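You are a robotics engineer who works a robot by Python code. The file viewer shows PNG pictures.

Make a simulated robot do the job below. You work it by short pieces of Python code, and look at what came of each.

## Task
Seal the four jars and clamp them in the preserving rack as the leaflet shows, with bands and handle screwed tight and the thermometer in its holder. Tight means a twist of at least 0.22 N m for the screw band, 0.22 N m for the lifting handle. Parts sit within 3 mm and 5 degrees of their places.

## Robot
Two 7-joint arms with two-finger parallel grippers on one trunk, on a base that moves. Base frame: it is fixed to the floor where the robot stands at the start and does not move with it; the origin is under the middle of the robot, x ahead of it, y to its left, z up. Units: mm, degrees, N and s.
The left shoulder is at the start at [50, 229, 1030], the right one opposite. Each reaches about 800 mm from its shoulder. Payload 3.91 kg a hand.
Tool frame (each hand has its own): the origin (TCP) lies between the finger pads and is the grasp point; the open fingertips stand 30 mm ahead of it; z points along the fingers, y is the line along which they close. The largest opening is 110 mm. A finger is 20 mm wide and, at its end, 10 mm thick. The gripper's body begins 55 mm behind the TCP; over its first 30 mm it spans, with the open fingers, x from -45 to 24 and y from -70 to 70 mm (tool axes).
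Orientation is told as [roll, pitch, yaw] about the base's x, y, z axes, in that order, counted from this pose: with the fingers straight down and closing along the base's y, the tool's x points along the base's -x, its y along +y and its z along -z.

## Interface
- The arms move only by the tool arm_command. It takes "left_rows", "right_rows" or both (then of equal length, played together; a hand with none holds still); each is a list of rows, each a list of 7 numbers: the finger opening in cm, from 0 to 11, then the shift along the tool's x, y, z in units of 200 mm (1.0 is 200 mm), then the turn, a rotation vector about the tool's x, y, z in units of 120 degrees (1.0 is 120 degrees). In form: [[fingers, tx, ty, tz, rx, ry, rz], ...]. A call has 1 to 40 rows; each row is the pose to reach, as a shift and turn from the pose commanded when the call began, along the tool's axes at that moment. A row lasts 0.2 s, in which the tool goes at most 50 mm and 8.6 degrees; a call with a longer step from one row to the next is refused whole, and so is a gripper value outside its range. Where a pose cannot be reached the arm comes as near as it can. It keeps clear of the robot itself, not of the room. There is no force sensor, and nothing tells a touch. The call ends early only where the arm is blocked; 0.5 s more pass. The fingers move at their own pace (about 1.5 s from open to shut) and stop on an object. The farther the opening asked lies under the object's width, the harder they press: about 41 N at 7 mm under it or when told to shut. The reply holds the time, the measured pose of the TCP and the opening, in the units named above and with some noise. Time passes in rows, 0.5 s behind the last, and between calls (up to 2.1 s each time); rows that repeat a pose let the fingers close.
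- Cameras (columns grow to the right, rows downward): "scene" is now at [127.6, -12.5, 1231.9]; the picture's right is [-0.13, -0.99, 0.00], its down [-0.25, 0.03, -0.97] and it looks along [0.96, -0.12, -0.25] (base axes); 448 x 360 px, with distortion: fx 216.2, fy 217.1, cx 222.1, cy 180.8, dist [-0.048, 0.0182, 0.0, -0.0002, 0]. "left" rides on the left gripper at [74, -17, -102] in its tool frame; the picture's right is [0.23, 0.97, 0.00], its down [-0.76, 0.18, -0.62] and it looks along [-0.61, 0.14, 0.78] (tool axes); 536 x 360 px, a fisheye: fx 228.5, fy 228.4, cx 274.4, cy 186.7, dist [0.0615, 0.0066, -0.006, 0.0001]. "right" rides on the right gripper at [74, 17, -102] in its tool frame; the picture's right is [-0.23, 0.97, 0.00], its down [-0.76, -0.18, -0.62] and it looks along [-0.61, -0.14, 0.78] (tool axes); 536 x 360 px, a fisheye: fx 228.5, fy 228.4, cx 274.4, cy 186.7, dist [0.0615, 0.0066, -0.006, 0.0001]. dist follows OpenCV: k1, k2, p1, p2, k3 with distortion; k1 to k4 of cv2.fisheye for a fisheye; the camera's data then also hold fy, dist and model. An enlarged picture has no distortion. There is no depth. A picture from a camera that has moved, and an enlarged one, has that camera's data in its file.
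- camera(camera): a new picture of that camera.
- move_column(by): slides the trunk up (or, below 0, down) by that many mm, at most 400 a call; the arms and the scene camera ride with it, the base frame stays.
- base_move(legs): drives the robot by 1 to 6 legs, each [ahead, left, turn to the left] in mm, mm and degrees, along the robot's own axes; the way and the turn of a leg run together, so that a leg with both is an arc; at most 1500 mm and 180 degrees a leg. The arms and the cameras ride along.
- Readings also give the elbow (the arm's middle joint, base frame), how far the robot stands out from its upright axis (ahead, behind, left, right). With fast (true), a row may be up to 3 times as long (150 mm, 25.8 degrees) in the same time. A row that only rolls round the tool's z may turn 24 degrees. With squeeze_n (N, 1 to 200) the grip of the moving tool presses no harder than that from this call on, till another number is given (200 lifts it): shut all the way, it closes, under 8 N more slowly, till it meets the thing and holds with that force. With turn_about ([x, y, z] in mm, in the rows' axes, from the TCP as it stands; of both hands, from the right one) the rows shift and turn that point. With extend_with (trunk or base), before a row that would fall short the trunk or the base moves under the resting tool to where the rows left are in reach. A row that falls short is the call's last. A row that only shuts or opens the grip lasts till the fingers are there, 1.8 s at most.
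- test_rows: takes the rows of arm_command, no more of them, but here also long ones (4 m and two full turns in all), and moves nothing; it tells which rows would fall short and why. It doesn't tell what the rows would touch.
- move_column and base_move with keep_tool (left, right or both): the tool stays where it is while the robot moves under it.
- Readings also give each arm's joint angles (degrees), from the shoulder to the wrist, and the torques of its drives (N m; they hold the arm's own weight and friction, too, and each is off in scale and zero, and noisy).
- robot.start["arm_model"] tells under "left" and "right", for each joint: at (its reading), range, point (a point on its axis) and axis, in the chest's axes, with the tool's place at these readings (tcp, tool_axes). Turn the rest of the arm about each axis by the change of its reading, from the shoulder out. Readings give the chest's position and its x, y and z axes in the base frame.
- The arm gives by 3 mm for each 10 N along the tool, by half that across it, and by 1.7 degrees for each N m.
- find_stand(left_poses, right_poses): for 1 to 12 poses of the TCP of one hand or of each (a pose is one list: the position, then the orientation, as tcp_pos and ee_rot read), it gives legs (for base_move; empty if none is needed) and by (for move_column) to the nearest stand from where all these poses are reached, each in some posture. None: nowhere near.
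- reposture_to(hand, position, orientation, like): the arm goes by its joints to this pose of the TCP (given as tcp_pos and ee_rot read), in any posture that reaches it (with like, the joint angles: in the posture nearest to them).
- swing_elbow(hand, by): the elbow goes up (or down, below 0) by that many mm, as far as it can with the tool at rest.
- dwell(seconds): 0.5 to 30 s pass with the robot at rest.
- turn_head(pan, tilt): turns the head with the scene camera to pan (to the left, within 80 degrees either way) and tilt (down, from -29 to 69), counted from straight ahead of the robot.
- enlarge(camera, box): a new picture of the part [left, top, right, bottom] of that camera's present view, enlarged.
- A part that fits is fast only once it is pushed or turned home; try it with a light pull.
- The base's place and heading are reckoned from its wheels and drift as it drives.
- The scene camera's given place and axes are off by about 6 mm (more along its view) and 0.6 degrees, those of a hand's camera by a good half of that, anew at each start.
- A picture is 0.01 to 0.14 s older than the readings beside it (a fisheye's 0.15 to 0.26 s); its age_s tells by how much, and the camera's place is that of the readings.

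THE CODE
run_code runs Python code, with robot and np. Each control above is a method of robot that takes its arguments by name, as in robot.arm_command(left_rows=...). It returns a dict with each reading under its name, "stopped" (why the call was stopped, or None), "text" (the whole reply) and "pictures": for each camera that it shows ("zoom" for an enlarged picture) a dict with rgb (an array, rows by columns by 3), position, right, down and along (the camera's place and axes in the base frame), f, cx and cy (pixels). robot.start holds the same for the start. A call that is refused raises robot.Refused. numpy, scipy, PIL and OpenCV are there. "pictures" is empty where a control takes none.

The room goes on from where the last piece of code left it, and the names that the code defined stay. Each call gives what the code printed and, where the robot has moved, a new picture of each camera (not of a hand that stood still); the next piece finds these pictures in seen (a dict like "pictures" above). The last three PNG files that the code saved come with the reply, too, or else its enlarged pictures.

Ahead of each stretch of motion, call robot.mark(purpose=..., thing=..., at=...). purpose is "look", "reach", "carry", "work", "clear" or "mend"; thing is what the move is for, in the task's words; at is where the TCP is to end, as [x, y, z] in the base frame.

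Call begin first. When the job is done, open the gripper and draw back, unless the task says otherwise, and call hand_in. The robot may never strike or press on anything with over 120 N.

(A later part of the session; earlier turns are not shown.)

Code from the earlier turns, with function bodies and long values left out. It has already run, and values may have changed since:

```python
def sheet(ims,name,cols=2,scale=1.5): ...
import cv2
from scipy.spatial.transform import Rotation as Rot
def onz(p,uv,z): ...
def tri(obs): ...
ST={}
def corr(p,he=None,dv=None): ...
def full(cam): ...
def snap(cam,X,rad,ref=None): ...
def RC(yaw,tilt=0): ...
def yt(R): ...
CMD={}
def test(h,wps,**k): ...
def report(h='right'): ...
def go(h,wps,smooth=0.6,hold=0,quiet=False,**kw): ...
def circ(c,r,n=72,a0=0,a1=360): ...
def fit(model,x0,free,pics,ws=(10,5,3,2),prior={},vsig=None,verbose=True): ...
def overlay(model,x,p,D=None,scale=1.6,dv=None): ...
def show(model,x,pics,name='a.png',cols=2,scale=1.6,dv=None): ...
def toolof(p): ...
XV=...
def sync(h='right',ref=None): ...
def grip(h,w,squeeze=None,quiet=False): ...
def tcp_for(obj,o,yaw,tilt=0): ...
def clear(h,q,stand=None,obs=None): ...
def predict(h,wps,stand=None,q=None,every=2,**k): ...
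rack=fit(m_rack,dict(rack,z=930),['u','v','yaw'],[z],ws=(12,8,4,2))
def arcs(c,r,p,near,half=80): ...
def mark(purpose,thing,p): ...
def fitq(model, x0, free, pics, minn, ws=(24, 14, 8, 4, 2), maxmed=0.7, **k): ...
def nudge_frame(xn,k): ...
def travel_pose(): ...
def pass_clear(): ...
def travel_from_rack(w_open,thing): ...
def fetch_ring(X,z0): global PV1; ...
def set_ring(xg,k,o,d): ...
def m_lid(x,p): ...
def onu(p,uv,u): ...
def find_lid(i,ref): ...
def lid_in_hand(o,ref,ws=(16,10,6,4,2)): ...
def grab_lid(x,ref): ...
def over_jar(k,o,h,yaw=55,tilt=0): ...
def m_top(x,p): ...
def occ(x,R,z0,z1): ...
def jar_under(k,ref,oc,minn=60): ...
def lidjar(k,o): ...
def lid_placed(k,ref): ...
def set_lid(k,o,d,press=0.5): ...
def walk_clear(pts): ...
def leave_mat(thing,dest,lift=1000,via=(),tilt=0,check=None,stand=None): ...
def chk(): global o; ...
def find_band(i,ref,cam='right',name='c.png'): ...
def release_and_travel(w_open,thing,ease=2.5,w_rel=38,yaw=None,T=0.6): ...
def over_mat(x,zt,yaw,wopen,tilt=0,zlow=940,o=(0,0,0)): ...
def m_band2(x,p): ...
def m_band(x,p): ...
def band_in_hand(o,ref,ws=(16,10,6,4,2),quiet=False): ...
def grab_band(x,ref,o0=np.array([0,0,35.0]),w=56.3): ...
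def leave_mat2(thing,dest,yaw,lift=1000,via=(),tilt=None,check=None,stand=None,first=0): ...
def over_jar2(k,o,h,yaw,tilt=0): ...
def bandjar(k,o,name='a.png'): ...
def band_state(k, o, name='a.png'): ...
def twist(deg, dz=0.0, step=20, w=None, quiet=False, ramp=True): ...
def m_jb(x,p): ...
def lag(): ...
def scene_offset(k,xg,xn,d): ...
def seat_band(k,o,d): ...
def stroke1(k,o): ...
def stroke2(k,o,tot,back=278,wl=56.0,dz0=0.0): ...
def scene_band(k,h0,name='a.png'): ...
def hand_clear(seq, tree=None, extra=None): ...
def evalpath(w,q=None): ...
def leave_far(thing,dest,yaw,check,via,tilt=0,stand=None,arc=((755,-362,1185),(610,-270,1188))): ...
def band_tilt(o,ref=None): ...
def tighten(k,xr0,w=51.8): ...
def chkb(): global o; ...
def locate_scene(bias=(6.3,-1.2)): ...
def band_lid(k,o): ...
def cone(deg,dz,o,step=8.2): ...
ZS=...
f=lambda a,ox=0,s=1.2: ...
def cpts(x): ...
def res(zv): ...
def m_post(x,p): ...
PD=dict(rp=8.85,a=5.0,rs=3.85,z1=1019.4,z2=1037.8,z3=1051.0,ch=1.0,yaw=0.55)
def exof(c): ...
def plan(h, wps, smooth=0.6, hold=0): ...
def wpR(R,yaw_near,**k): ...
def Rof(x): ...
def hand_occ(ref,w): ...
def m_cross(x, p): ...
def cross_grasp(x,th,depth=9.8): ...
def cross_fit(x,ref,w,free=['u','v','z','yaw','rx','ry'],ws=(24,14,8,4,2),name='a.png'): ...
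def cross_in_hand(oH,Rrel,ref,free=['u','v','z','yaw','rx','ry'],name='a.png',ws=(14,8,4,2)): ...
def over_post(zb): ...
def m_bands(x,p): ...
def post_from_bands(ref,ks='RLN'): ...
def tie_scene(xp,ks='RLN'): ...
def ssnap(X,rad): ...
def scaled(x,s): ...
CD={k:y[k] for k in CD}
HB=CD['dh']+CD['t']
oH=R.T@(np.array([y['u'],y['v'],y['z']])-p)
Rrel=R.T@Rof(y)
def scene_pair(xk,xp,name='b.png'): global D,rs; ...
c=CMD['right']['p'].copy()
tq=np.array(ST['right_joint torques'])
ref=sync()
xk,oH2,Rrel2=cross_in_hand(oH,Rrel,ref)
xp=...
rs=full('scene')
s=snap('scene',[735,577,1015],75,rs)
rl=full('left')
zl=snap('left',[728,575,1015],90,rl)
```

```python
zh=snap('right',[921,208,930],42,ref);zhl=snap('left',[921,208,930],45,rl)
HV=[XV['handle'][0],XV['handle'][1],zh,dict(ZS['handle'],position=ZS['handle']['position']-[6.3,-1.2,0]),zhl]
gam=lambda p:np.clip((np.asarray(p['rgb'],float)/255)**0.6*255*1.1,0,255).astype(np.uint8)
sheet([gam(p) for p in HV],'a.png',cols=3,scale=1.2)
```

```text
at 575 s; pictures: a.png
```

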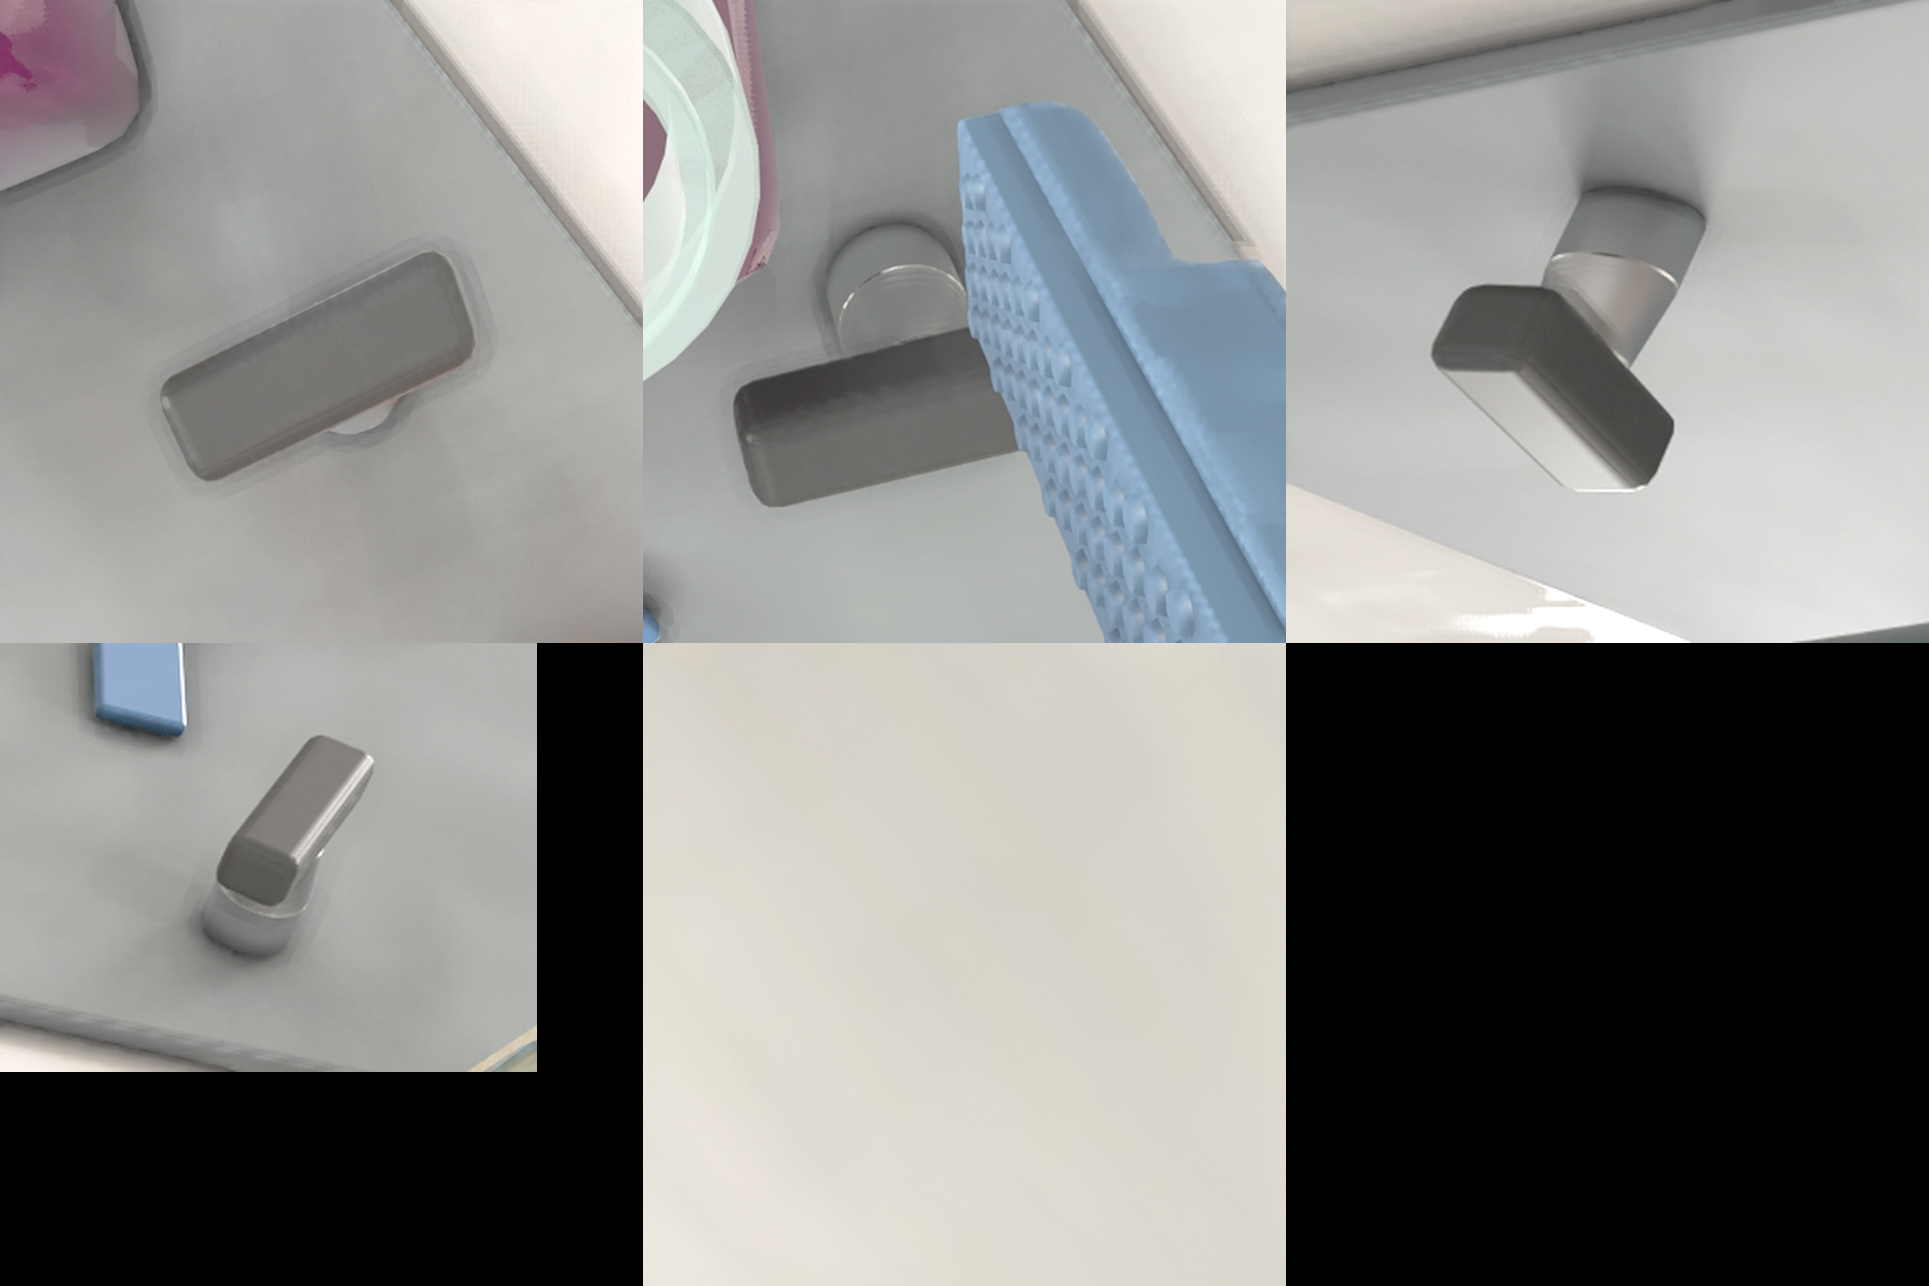

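```python
SPH=np.array([[np.cos(a)*np.cos(b),np.sin(a)*np.cos(b),np.sin(b)] for b in np.radians([-90,-60,-30,0,30,60,90]) for a in np.radians(np.arange(0,360,22.5))])
def m_handle(x,p):
    # origin: centre of the socket's underside
    R=Rof(x);W=lambda P_:np.asarray(P_,float)@R.T+[x['u'],x['v'],x['z']];r=x['r']
    occs=[dict(X=o_,hull=True,kind='none',col=(90,90,90)) for o_ in p.get('occs',[])];no=list(range(len(occs)));ib=len(occs);mk=p.get('masks',())
    bar=np.vstack([np.array([i*(x['L']-r),j*(x['b']-r),zz])+SPH*r for i in(-1,1) for j in(-1,1) for zz in(x['H']-r,x['H']-x['t']+r)])
    sock=np.vstack([circ([0,0,0],x['rb']),circ([0,0,x['h1']],x['rb']),circ([0,0,x['H']-x['t']],x['rn'])])
    cam=R.T@(np.asarray(p['position'])-[x['u'],x['v'],x['z']])
    return occs+[dict(X=W(bar),hull=True,thr=4,not_in=no,mask=mk),dict(X=W(sock),hull=True,thr=2.5,not_in=no+[ib],col=(0,255,255),mask=mk),dict(X=W(arcs([0,0,x['h1']],x['rb'],dict(position=cam),True,70)),thr=3,kind='ridge',not_in=no+[ib],col=(255,255,0),mask=mk)]
HD=dict(L=28,b=9,t=16,r=3.5,H=46,rb=11.5,h1=13,rn=7.5)
Vs=[dict(p,rgb=gam(p)) for p in HV[:4]]
for p in Vs: p.pop('_g',None)
Vs[1]['masks']=('blue',)
A=tri([(corr(Vs[0]),f((318,365))),(corr(Vs[2]),f((1553,390),1286)),(corr(Vs[3]),f((296,822-643)))]);print(A)
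e1=onz(corr(Vs[0]),np.array([f((180,425)),f((457,305))]),A[0][2]+6);print(e1)
yw=np.degrees(np.arctan2(*(e1[0]-e1[1])[1::-1]));xh=dict(HD,u=A[0][0],v=A[0][1],z=906.5,yaw=(yw+90)%180-90,H=A[0][2]+8-906.5);print(xh)
xh=fit(m_handle,xh,['u','v','yaw','H','L','b','t'],Vs,ws=(20,14,8,5),vsig=(2,0.1))
xh=fit(m_handle,xh,['u','v','yaw','H','L','b','t','r','rb','h1','rn'],Vs,ws=(14,8,5,3,2),vsig=(2,0.1))
print(fit.dv.round(1));sheet([overlay(m_handle,xh,p,scale=1.5,dv=fit.dv[i]) for i,p in enumerate(Vs)],'a.png',scale=1)
```

```text
(array([921.8, 206.7, 942.1]), [2.1, 0.9, 1.3])
[[946.2 197.7 948.1]
 [898.7 220.4 948.1]]
{'L': 28, 'b': 9, 't': 16, 'r': 3.5, 'H': np.float64(43.60912086019766), 'rb': 11.5, 'h1': 13, 'rn': 7.5, 'u': np.float64(921.7514641508025), 'v': np.float64(206.7293390895482), 'z': 906.5, 'yaw': np.float64(-25.59150149498612)}
u=923.61(1.20) v=208.20(1.13) yaw=-23.88(0.11) H=41.95(0.14) L=27.69(0.09) b=7.83(0.04) t=15.84(0.11) | n=790 med=0.41px
u=922.34(1.21) v=207.81(1.12) yaw=-23.83(0.11) H=44.35(0.18) L=27.82(0.11) b=7.81(0.04) t=15.80(0.20) r=3.78(0.18) rb=9.95(0.05) h1=14.23(0.15) rn=8.13(0.16) | n=806 med=0.20px
[[ 0.3  0.1 -2.6  0.  -0.   0. ]
 [ 0.8 -0.  -0.1 -0.  -0.  -0. ]
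 [-0.3  0.9  1.5 -0.   0.   0. ]
 [-0.9 -0.3  0.5  0.  -0.1 -0. ]]
at 575 s; pictures: a.png
```

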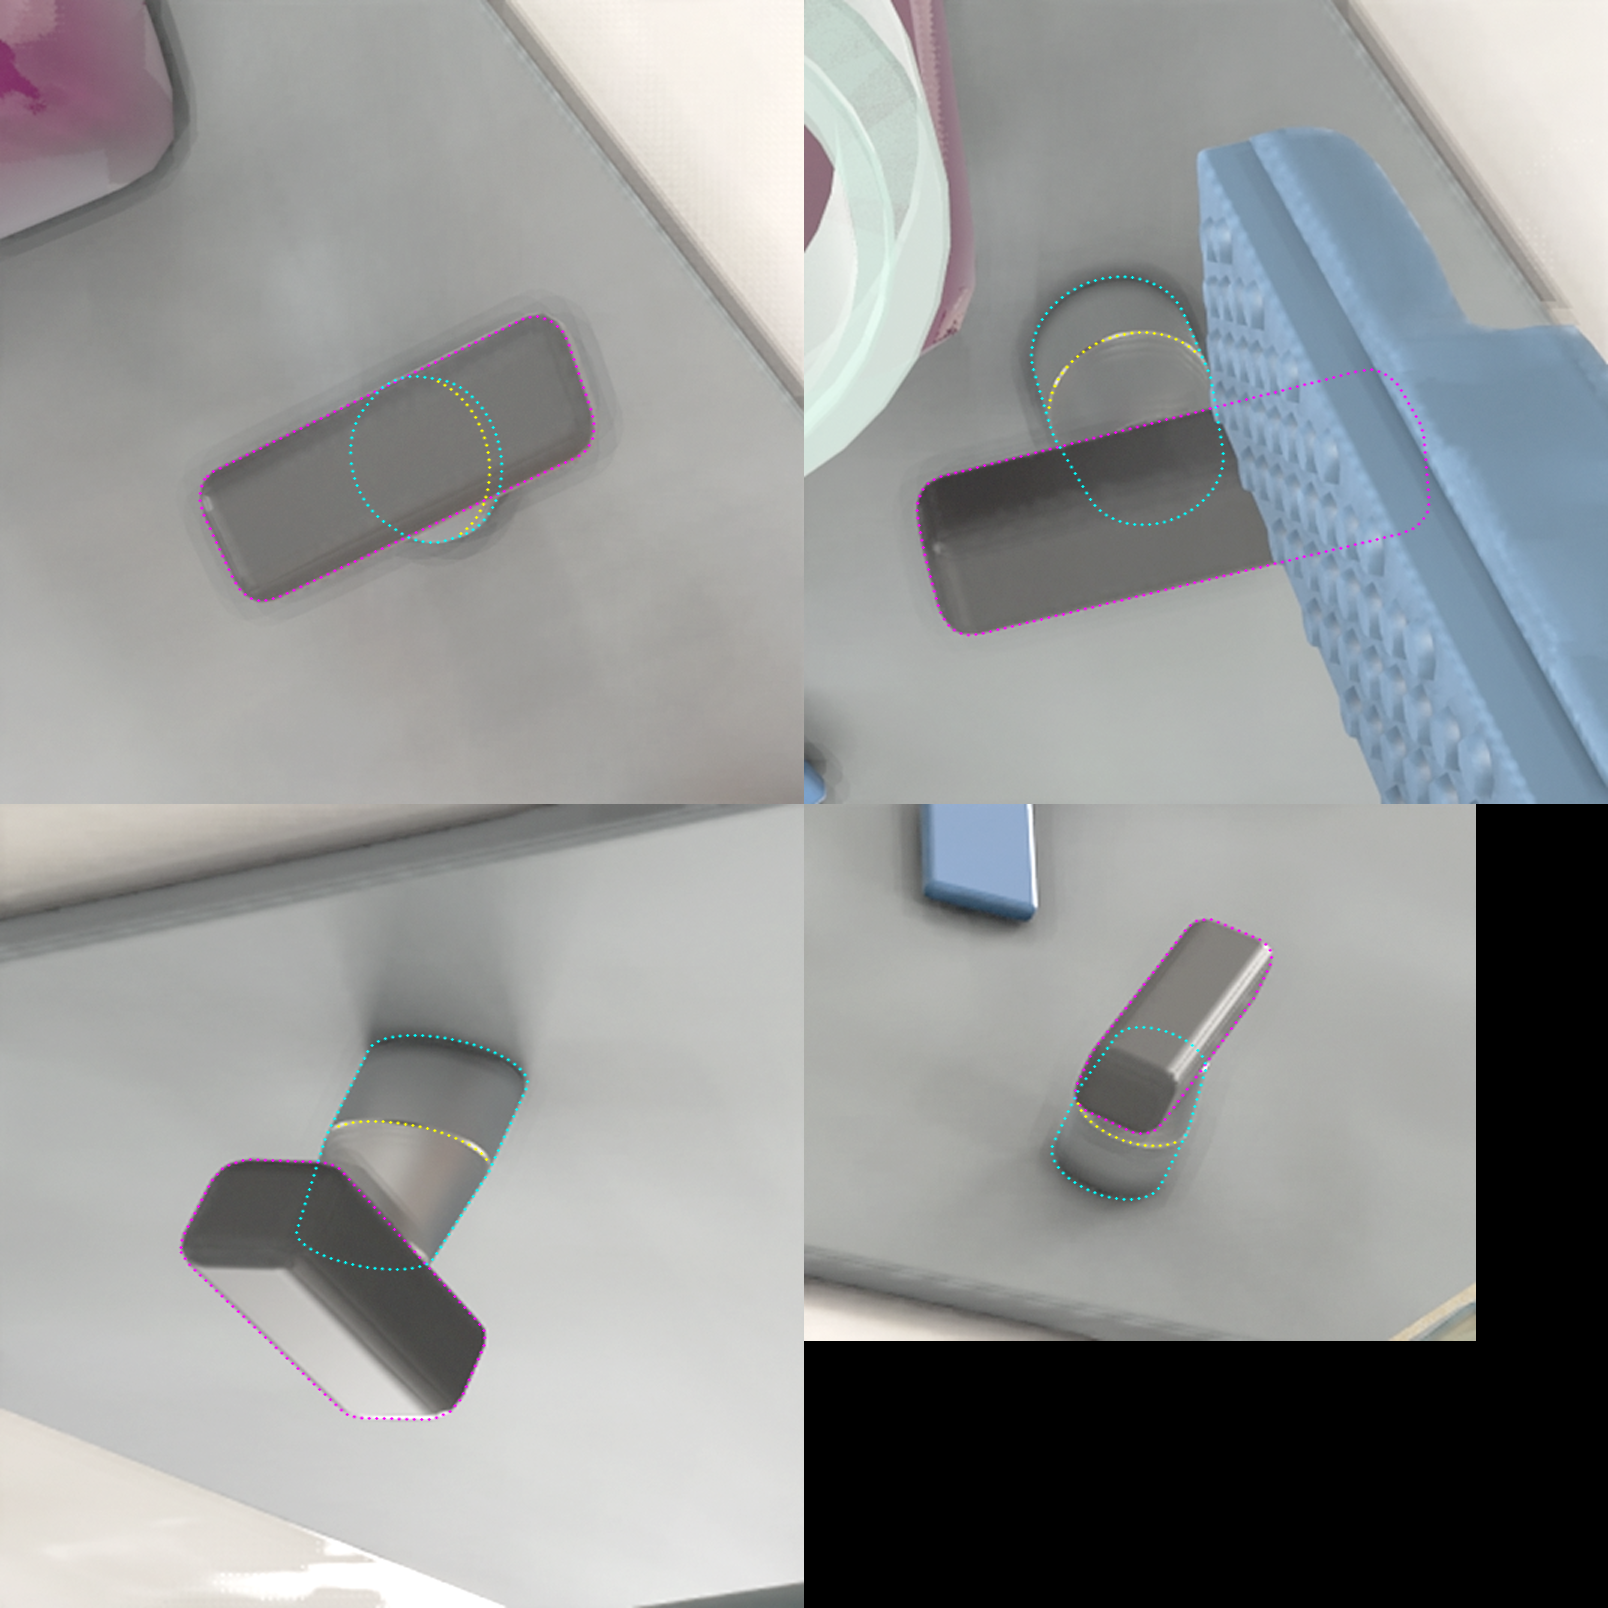

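```python
HD={k:xh[k] for k in HD}
c=CMD['right']['p'].copy();mark('clear','cross clamp',c+[0,0,55])
go('right',[dict(p=c+[0,0,5.5],T=0.3,keep=True),dict(w=38,p=c+[0,0,7],T=0.4,keep=True)],smooth=0.2,quiet=True)
oh=np.array([0,0,61.4]);YH=xh['yaw']+180;Gh=tcp_for([xh['u'],xh['v'],xh['z']],oh,YH,0)
w=[dict(p=c+[-4,0,58],v=90),dict(p=[850,370,1110],yaw=75,tilt=4,w=34),dict(p=Gh+[0,0,65],yaw=YH-8,tilt=0),dict(p=Gh+[0,0,30],yaw=YH,v=80)]
e=evalpath(w+[dict(p=Gh)]);txt=test('right',w+[dict(p=Gh)])[1];print(e,txt);assert 'every row' in txt
oo=predict('right',w+[dict(p=Gh),dict(p=Gh+[0,0,90]),dict(p=[728,575,1150],yaw=270),dict(p=[728,575,1108])])
print([(clear('right',q)[0]) for q,e_ in oo])
```

```text
{'rows': 28, 'arm': [38, 160], 'hand': 83, 'err': 0.0, 'j4': 119, 'j7': -119} every row is in reach
rows 46 min clearance [ 49 160] at row [25 24] max err 0.0 end q [  79.9   69.5  -75.3  105.4   88.   -96.  -166.7] end clear [ 75 303]
[71, 73, 76, 76, 70, 62, 59, 63, 69, 74, 79, 83, 87, 88, 85, 87, 85, 83, 80, 77, 74, 71, 67, 61, 54, 49, 51, 60, 72, 78, 80, 81, 83, 83, 83, 81, 76, 72, 68, 64, 63, 69, 75, 78, 77, 75]
at 576 s; pictures: scene, right
```

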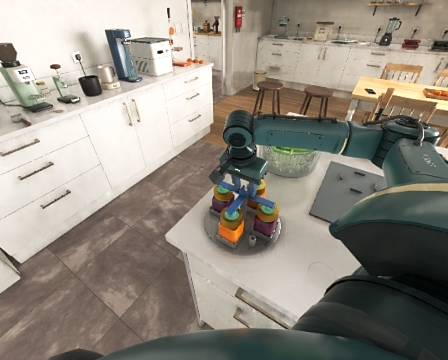

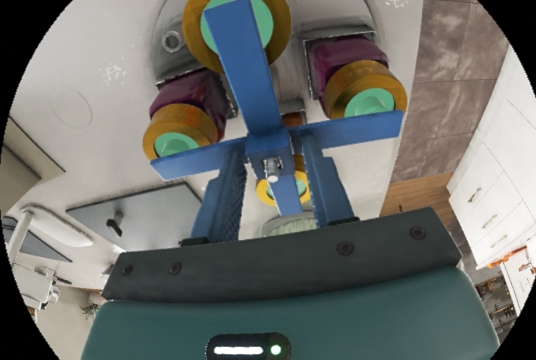

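```python
import inspect
print(w)
print(CMD['right'])
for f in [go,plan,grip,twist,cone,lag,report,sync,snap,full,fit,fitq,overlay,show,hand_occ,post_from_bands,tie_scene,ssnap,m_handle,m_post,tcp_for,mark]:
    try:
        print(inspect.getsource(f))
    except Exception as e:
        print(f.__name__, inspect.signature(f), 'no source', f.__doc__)
print(xh,HD,PD,oh,YH,Gh)
```

```text
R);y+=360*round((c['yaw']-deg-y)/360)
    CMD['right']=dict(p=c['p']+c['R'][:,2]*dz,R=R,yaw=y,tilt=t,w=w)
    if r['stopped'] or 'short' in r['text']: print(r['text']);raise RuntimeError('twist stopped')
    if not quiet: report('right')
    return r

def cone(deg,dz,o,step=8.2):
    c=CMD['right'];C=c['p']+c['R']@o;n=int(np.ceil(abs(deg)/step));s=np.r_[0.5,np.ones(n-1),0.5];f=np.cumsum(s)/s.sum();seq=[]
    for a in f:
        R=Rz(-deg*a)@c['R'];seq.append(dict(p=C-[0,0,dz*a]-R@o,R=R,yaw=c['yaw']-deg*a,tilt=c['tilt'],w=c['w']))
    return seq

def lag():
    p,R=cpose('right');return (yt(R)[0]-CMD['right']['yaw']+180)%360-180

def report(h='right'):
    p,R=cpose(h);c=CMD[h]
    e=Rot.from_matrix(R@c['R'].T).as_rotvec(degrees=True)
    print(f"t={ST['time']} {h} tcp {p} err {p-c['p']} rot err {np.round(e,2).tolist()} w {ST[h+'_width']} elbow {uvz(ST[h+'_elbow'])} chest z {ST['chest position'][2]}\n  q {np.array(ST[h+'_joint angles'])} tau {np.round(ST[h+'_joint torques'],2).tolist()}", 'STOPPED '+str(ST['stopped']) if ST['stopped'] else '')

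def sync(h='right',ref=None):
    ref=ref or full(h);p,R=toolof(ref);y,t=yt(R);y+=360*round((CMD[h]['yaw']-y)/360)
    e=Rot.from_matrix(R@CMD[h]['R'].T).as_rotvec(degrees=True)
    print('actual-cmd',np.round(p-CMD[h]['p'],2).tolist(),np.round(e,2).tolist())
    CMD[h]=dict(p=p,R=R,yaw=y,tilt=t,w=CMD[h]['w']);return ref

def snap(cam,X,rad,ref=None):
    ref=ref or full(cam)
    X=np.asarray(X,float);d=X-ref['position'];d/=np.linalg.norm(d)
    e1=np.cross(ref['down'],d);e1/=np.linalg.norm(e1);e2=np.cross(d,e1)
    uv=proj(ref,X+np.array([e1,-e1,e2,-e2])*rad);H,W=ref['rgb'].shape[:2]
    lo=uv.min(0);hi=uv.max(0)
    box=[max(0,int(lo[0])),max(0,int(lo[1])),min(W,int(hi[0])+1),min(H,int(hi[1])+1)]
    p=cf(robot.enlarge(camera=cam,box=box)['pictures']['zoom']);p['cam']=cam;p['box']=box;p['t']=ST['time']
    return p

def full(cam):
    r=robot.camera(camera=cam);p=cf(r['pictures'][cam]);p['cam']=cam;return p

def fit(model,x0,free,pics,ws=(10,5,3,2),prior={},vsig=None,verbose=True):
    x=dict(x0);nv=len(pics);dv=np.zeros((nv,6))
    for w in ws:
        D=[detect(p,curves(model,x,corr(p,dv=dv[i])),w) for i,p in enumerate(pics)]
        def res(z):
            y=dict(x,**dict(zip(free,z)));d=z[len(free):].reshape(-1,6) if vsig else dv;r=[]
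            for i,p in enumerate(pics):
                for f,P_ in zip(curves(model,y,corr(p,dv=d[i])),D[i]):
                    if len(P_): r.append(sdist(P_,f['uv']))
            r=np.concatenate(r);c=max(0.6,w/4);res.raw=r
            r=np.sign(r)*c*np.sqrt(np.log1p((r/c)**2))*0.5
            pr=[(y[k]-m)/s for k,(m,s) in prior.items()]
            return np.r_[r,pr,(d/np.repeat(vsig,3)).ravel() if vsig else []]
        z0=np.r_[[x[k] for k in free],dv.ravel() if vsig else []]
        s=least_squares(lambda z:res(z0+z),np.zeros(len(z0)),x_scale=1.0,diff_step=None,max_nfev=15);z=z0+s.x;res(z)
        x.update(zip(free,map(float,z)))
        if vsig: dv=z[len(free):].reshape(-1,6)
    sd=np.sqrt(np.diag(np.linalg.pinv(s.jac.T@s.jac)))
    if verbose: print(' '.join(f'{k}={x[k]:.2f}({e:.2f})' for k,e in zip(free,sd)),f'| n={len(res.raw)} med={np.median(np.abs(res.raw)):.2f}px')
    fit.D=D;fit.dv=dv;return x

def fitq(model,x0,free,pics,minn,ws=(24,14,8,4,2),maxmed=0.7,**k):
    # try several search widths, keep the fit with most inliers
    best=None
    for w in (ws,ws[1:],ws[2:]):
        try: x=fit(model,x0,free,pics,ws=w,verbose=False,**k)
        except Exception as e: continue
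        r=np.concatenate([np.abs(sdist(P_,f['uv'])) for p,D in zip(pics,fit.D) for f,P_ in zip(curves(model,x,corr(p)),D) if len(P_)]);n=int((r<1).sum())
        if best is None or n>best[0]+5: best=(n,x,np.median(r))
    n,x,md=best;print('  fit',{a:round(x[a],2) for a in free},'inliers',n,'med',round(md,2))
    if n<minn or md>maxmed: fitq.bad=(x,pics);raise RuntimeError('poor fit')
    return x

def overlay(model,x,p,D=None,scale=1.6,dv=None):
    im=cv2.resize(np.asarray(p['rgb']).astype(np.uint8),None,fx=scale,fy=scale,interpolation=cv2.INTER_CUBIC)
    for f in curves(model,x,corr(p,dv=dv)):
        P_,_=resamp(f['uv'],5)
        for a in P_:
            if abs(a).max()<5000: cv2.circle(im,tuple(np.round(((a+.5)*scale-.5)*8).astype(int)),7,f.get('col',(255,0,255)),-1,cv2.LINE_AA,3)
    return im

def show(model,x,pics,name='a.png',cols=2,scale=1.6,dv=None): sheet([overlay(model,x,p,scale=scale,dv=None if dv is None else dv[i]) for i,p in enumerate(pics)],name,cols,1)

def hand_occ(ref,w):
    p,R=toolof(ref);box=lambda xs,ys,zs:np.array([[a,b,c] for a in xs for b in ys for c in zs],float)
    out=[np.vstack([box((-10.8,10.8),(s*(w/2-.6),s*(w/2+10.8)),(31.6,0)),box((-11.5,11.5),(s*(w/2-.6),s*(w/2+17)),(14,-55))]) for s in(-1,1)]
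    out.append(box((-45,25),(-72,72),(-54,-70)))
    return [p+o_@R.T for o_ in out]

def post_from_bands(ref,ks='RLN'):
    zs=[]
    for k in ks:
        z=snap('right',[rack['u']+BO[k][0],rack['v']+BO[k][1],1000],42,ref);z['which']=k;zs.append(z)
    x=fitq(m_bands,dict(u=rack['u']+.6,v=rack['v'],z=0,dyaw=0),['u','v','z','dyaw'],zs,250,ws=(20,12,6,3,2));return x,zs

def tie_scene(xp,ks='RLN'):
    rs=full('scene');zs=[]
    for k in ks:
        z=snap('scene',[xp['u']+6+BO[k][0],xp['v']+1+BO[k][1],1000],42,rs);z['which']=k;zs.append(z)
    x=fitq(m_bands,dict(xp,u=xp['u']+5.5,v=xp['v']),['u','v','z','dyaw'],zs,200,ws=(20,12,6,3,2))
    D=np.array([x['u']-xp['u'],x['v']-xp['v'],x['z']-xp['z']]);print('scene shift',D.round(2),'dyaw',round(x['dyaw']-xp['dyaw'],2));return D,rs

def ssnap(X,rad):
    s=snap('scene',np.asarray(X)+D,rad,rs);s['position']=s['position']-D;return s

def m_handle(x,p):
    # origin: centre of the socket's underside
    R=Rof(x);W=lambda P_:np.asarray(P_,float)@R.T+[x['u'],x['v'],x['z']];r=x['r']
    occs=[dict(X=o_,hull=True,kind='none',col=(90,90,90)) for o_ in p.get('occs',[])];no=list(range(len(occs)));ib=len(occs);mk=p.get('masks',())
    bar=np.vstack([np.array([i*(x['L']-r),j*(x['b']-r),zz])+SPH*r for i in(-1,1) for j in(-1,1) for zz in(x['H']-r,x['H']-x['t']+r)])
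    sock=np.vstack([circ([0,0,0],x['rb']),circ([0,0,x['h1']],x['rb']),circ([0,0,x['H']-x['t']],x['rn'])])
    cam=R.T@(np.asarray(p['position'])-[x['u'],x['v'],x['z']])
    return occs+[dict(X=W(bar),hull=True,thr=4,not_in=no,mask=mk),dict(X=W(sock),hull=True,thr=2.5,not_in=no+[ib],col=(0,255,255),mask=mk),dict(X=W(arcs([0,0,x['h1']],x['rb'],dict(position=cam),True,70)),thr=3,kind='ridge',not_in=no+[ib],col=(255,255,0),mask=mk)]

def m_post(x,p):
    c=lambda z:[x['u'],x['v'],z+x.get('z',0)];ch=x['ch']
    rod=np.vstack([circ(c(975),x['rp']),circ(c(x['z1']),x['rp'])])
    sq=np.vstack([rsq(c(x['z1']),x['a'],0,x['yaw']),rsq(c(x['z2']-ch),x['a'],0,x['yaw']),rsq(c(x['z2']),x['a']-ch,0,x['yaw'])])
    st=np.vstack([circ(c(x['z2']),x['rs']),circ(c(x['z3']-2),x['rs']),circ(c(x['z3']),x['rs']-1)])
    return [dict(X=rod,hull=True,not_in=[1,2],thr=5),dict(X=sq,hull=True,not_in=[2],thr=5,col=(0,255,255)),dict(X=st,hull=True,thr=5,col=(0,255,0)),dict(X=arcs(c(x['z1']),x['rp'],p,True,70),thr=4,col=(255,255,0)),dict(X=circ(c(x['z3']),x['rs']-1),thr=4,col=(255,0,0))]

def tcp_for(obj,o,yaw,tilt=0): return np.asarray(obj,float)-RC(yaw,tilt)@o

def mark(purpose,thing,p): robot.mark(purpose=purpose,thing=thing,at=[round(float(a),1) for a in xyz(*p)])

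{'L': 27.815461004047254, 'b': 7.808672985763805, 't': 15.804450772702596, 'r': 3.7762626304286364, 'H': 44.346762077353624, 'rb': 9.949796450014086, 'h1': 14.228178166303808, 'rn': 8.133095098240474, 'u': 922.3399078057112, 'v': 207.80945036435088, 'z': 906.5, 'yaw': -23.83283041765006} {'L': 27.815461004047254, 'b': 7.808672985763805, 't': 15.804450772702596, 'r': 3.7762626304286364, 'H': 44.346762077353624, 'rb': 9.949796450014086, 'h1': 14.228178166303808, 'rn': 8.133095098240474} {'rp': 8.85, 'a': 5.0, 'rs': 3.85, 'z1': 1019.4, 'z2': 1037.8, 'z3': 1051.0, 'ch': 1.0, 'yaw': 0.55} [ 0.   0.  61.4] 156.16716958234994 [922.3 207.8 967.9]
at 576 s; pictures: none, as the robot has not moved
```

```python
mark('reach','lifting handle',Gh)
go('right',w,hold=1)
ref=sync()
z=snap('right',[xh['u'],xh['v'],932],45,ref);z['occs']=hand_occ(ref,34)
zg=dict(z,rgb=gam(z['rgb'])) if True else z
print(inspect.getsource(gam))
show(m_handle,xh,[zg],cols=1)
```

```text
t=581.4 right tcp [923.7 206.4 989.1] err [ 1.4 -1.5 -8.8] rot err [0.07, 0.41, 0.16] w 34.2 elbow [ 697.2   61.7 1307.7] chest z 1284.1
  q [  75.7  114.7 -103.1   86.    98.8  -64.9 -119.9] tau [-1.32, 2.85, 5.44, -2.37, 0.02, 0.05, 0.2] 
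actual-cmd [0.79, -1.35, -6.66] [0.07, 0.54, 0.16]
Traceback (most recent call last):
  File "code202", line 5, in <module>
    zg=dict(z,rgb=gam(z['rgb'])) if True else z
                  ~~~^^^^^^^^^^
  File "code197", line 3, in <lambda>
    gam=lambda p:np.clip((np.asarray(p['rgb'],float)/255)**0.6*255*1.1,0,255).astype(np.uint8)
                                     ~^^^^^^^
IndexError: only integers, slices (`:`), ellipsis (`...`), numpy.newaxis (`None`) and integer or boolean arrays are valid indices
at 581 s; pictures: scene, right, 1283_zoom.png
```

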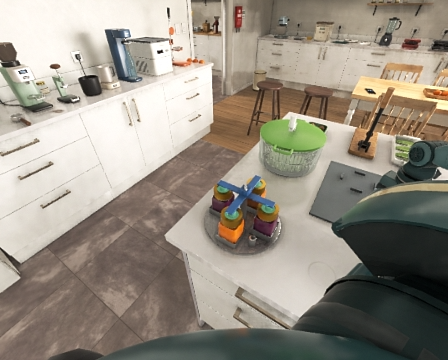

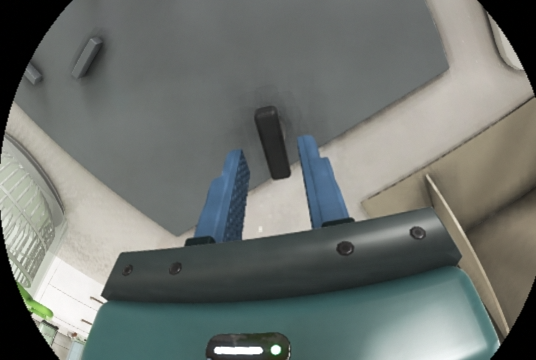

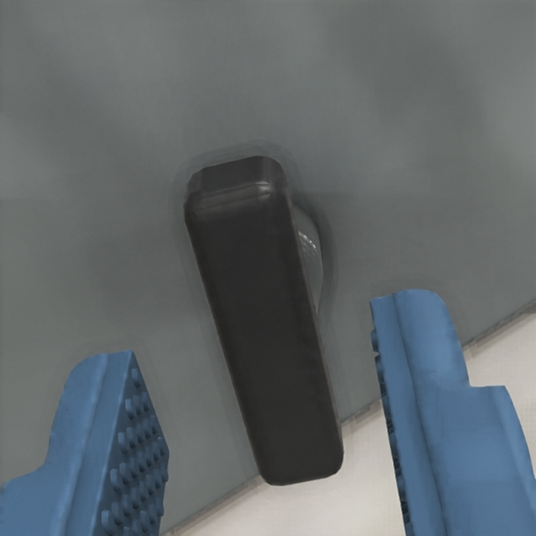

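```python
ref=sync()
z=snap('right',[xh['u'],xh['v'],932],45,ref);z['occs']=hand_occ(ref,34)
zg=dict(z,rgb=gam(z))
x1=fitq(m_handle,xh,['u','v','yaw'],[zg],80)
x2=fitq(m_handle,x1,['u','v','z','yaw'],[zg],80)
show(m_handle,x1,[zg],cols=1)
print(CMD['right']['p'],CMD['right']['yaw'],CMD['right']['tilt'])
```

```text
actual-cmd [0.0, 0.0, 0.0] [-0.0, 0.0, -0.0]
  fit {'u': 920.57, 'v': 206.82, 'yaw': -23.77} inliers 139 med 0.33
  fit {'u': 920.8, 'v': 206.58, 'z': 907.27, 'yaw': -23.76} inliers 172 med 0.21
[923.1 206.5 991.2] 156.3218052698186 0.5203047453186562
at 581 s; pictures: a.png
```

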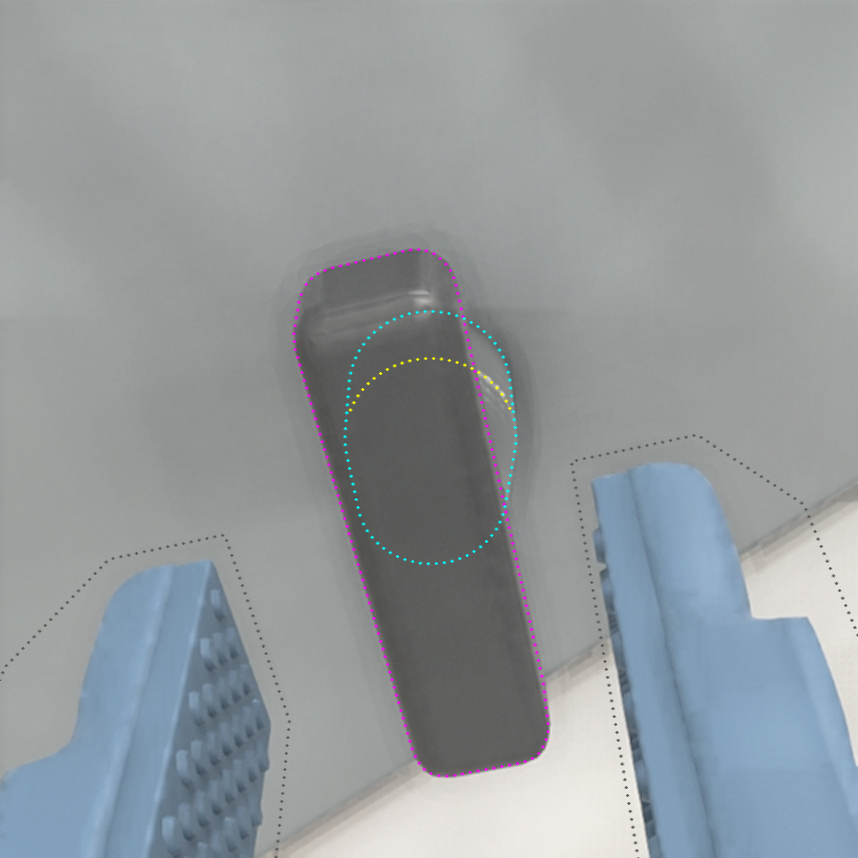

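```python
xh2=dict(x2)
Gh=np.array([x2['u'],x2['v'],x2['z']+61.4]);YH=180+x2['yaw']
mark('reach','lifting handle',Gh)
go('right',[dict(p=Gh,yaw=YH,tilt=0,ex=np.zeros(3),v=50,w=26)],hold=1)
ref=full('right');p,R=toolof(ref)
z=snap('right',[x2['u'],x2['v'],936],42,ref);z['occs']=hand_occ(ref,26)
zg=dict(z,rgb=gam(z))
x3=fitq(m_handle,x2,['u','v','z','yaw'],[zg],60)
print('in tool',R.T@(np.array([x3['u'],x3['v'],x3['z']])-p),yt(R),p)
show(m_handle,x3,[zg],cols=1)
```

```text
t=582.9 right tcp [921.7 208.5 967.9] err [ 0.9  1.9 -0.8] rot err [-0.46, 0.2, 0.19] w 26.1 elbow [ 700.    68.  1305.7] chest z 1284.1
  q [  75.4  112.8 -107.1   85.4   98.9  -60.5 -119.1] tau [-1.11, 3.72, 4.9, -2.16, 0.08, 0.17, 0.13] 
  fit {'u': 921.17, 'v': 207.54, 'z': 906.84, 'yaw': -23.65} inliers 204 med 0.57
in tool [ 0.2  0.4 61.7] (np.float64(156.43923789039238), np.float64(0.019298107546146193)) [921.3 208.3 968.5]
at 583 s; pictures: scene, right, a.png
```

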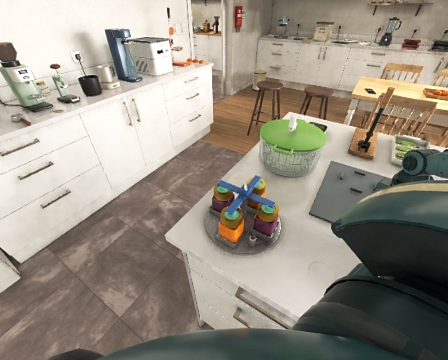

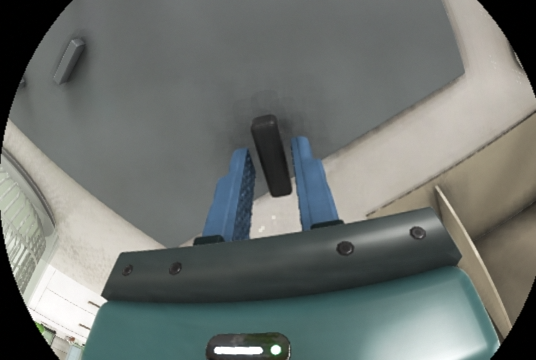

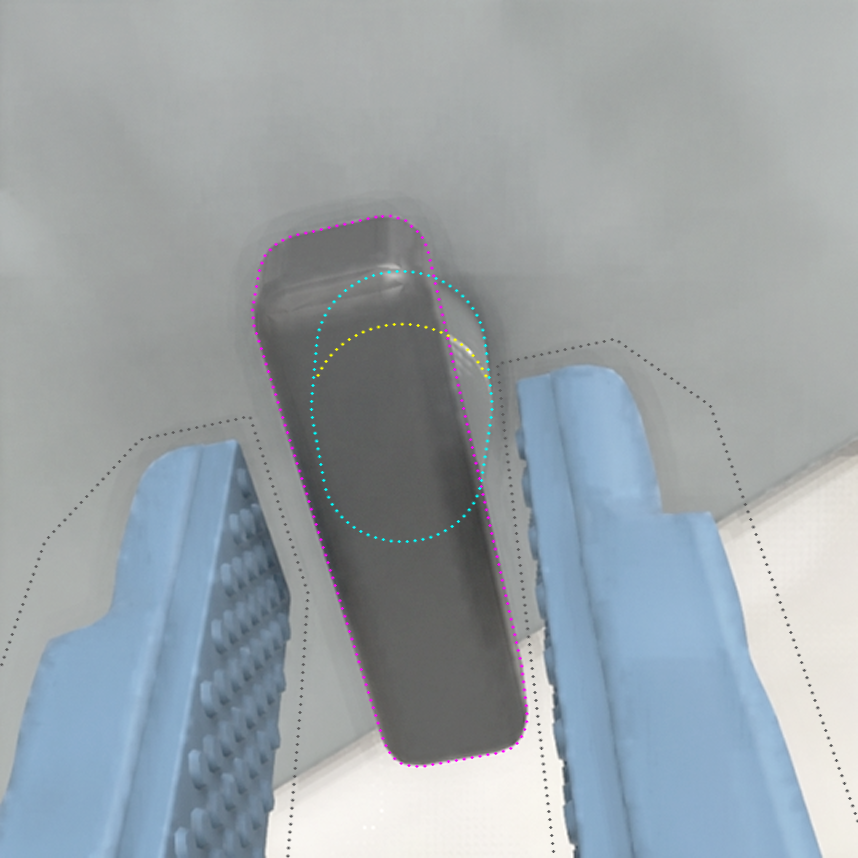

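```python
grip('right',8)
def in_tool_handle(xg,wd,free=('u','v','z','yaw','pitch')):
    ref=full('right');p,R=toolof(ref)
    z=snap('right',p+R@[0,0,30],42,ref);z['occs']=hand_occ(ref,wd);zg=dict(z,rgb=gam(z))
    return ref,p,R,zg
ref,p,R,zg=in_tool_handle(x3,15)
x4=fitq(m_handle,x3,['u','v','z','yaw'],[zg],60)
print('in tool',R.T@(np.array([x4['u'],x4['v'],x4['z']])-p),yt(R),p)
show(m_handle,x4,[zg],cols=1)
post=np.array([rack['u'],rack['v']]);print(post)
Pa=np.array([post[0],post[1],1051+61.7+14])
for y in (270,265,260):
    w=[dict(p=Gh+[-2,2,60],v=100),dict(p=[850,370,1120],yaw=205),dict(p=Pa+[8,-15,20],yaw=y-8),dict(p=Pa,yaw=y,v=70)]
    print(y,evalpath(w))
```

```text
t=583.7 right tcp [921.7 208.5 968. ] err [ 0.9  1.9 -0.7] rot err [-0.5, 0.11, 0.19] w 15.2 elbow [ 700.    68.  1305.7] chest z 1284.1
  q [  75.4  112.8 -107.1   85.4   98.9  -60.5 -119.1] tau [-1.07, 3.82, 5.07, -1.76, 0.04, 0.11, 0.17] 
  fit {'u': 921.77, 'v': 208.15, 'z': 907.85, 'yaw': -23.8} inliers 88 med 0.33
in tool [ 0.4 -0.3 60.8] (np.float64(156.44407543390022), np.float64(0.006724725247496248)) [921.5 208.3 968.6]
[728.2 575. ]
270 {'rows': 22, 'arm': [42, 160], 'hand': 93, 'err': 0.0, 'j4': 110, 'j7': -166}
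265 {'rows': 21, 'arm': [42, 160], 'hand': 94, 'err': 0.0, 'j4': 110, 'j7': -161}
260 {'rows': 20, 'arm': [42, 160], 'hand': 94, 'err': 0.0, 'j4': 110, 'j7': -156}
at 584 s; pictures: scene, right, a.png
```

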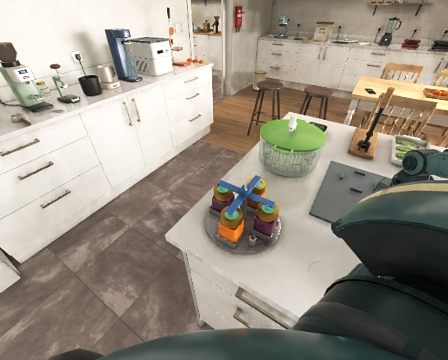

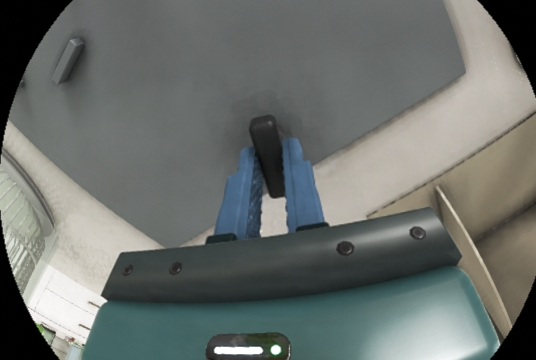

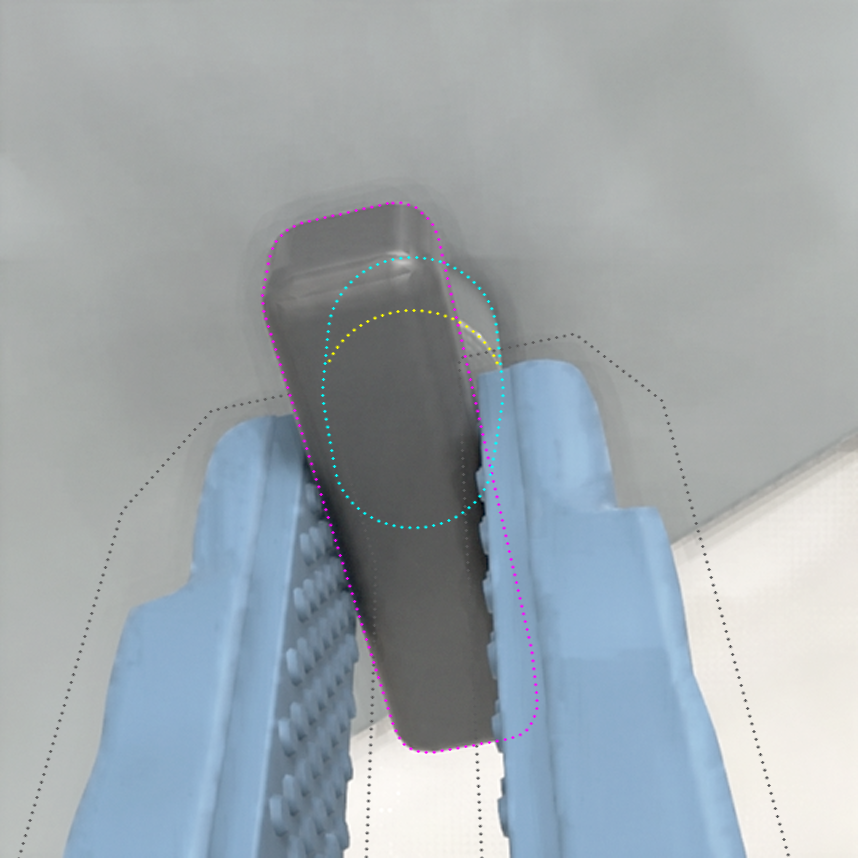

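```python
oh=np.array([0.3,-0.1,61.5])
Pa=np.array([post[0],post[1],1051+61.5+12])
mark('carry','lifting handle',[post[0],post[1],1051+61.5-2])
w=[dict(p=Gh+[-2,2,60],v=100),dict(p=[850,370,1120],yaw=205),dict(p=Pa+[8,-15,20],yaw=262),dict(p=Pa,yaw=270.5,v=70)]
print(evalpath(w))
go('right',w,hold=1)
ref=sync()
print(CD)
```

```text
{'rows': 22, 'arm': [42, 160], 'hand': 93, 'err': 0.0, 'j4': 110, 'j7': -167}
t=588.5 right tcp [ 729.6  577.2 1121.3] err [ 1.4  2.2 -3.2] rot err [-0.4, -0.0, -0.17] w 15.1 elbow [ 776.5  282.4 1266.3] chest z 1285.8
  q [  79.9   68.6  -72.8  104.5   88.5  -98.9 -167.2] tau [8.75, 1.94, 6.23, -0.72, 0.07, 0.16, 0.16] 
actual-cmd [1.57, 2.52, -2.09] [-0.53, 0.08, -0.18]
{'a': 12.179120851644859, 's': 5.586387151608078, 'L': 87.97259999999999, 'b': 10.614671686233914, 't': 5.509732316049364, 'dh': 14.505163240343713, 'bv': 1.1652}
at 589 s; pictures: scene, right
```

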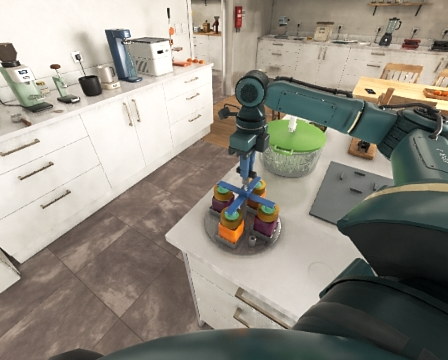

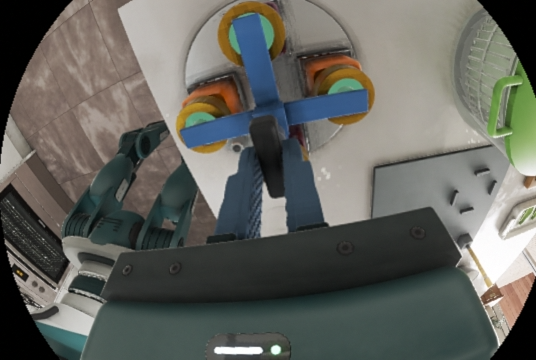

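```python
def handle_now(ref):
    p,R=toolof(ref);o=p+R@oh;rv=Rot.from_matrix(R@RC(yt(R)[0],0).T).as_rotvec(degrees=True)
    return dict(HD,u=o[0],v=o[1],z=o[2],yaw=yt(R)[0]-180,rx=rv[0],ry=rv[1])
def handle_occ(x):
    return [f['X'] for f in m_handle(x,dict(position=np.zeros(3))) if f.get('hull')]
ref=full('right');p,R=toolof(ref)
xn=handle_now(ref)
z=snap('right',p+R@[0,0,45],42,ref);z['occs']=hand_occ(ref,15);zg=dict(z,rgb=gam(z))
xn2=fitq(m_handle,xn,['u','v'],[zg],30,ws=(8,6,4,2,2))
print('handle in tool',R.T@(np.array([xn2['u'],xn2['v'],xn2['z']])-p))
xk=dict(CD,u=post[0]+.5,v=post[1],z=1040,yaw=0.55,rx=0,ry=0)
z1=snap('right',[post[0],post[1]+10,1028],105,ref);z1['occs']=hand_occ(ref,15)+handle_occ(xn)
xk1=fitq(m_cross,xk,['u','v','z','yaw'],[z1],150,ws=(14,10,6,3,2),maxmed=1.5)
print('handle',xn['u'],xn['v'],xn['z'])
sheet([overlay(m_handle,xn2,zg),overlay(m_cross,xk1,z1)],'a.png',2,1)
rs=full('scene');s=snap('scene',[post[0]+6,post[1]+1,1060],50,rs)
sheet([gam(s)],'b.png',1,1.6)
```

```text
fit {'u': 729.4, 'v': 577.07} inliers 78 med 0.61
handle in tool [ 0.1 -0.3 61.5]
  fit {'u': 729.1, 'v': 577.75, 'z': 1044.17, 'yaw': 0.38} inliers 282 med 0.3
handle 729.583999026414 577.25068727914 1060.910892078833
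at 589 s; pictures: a.png, b.png
```

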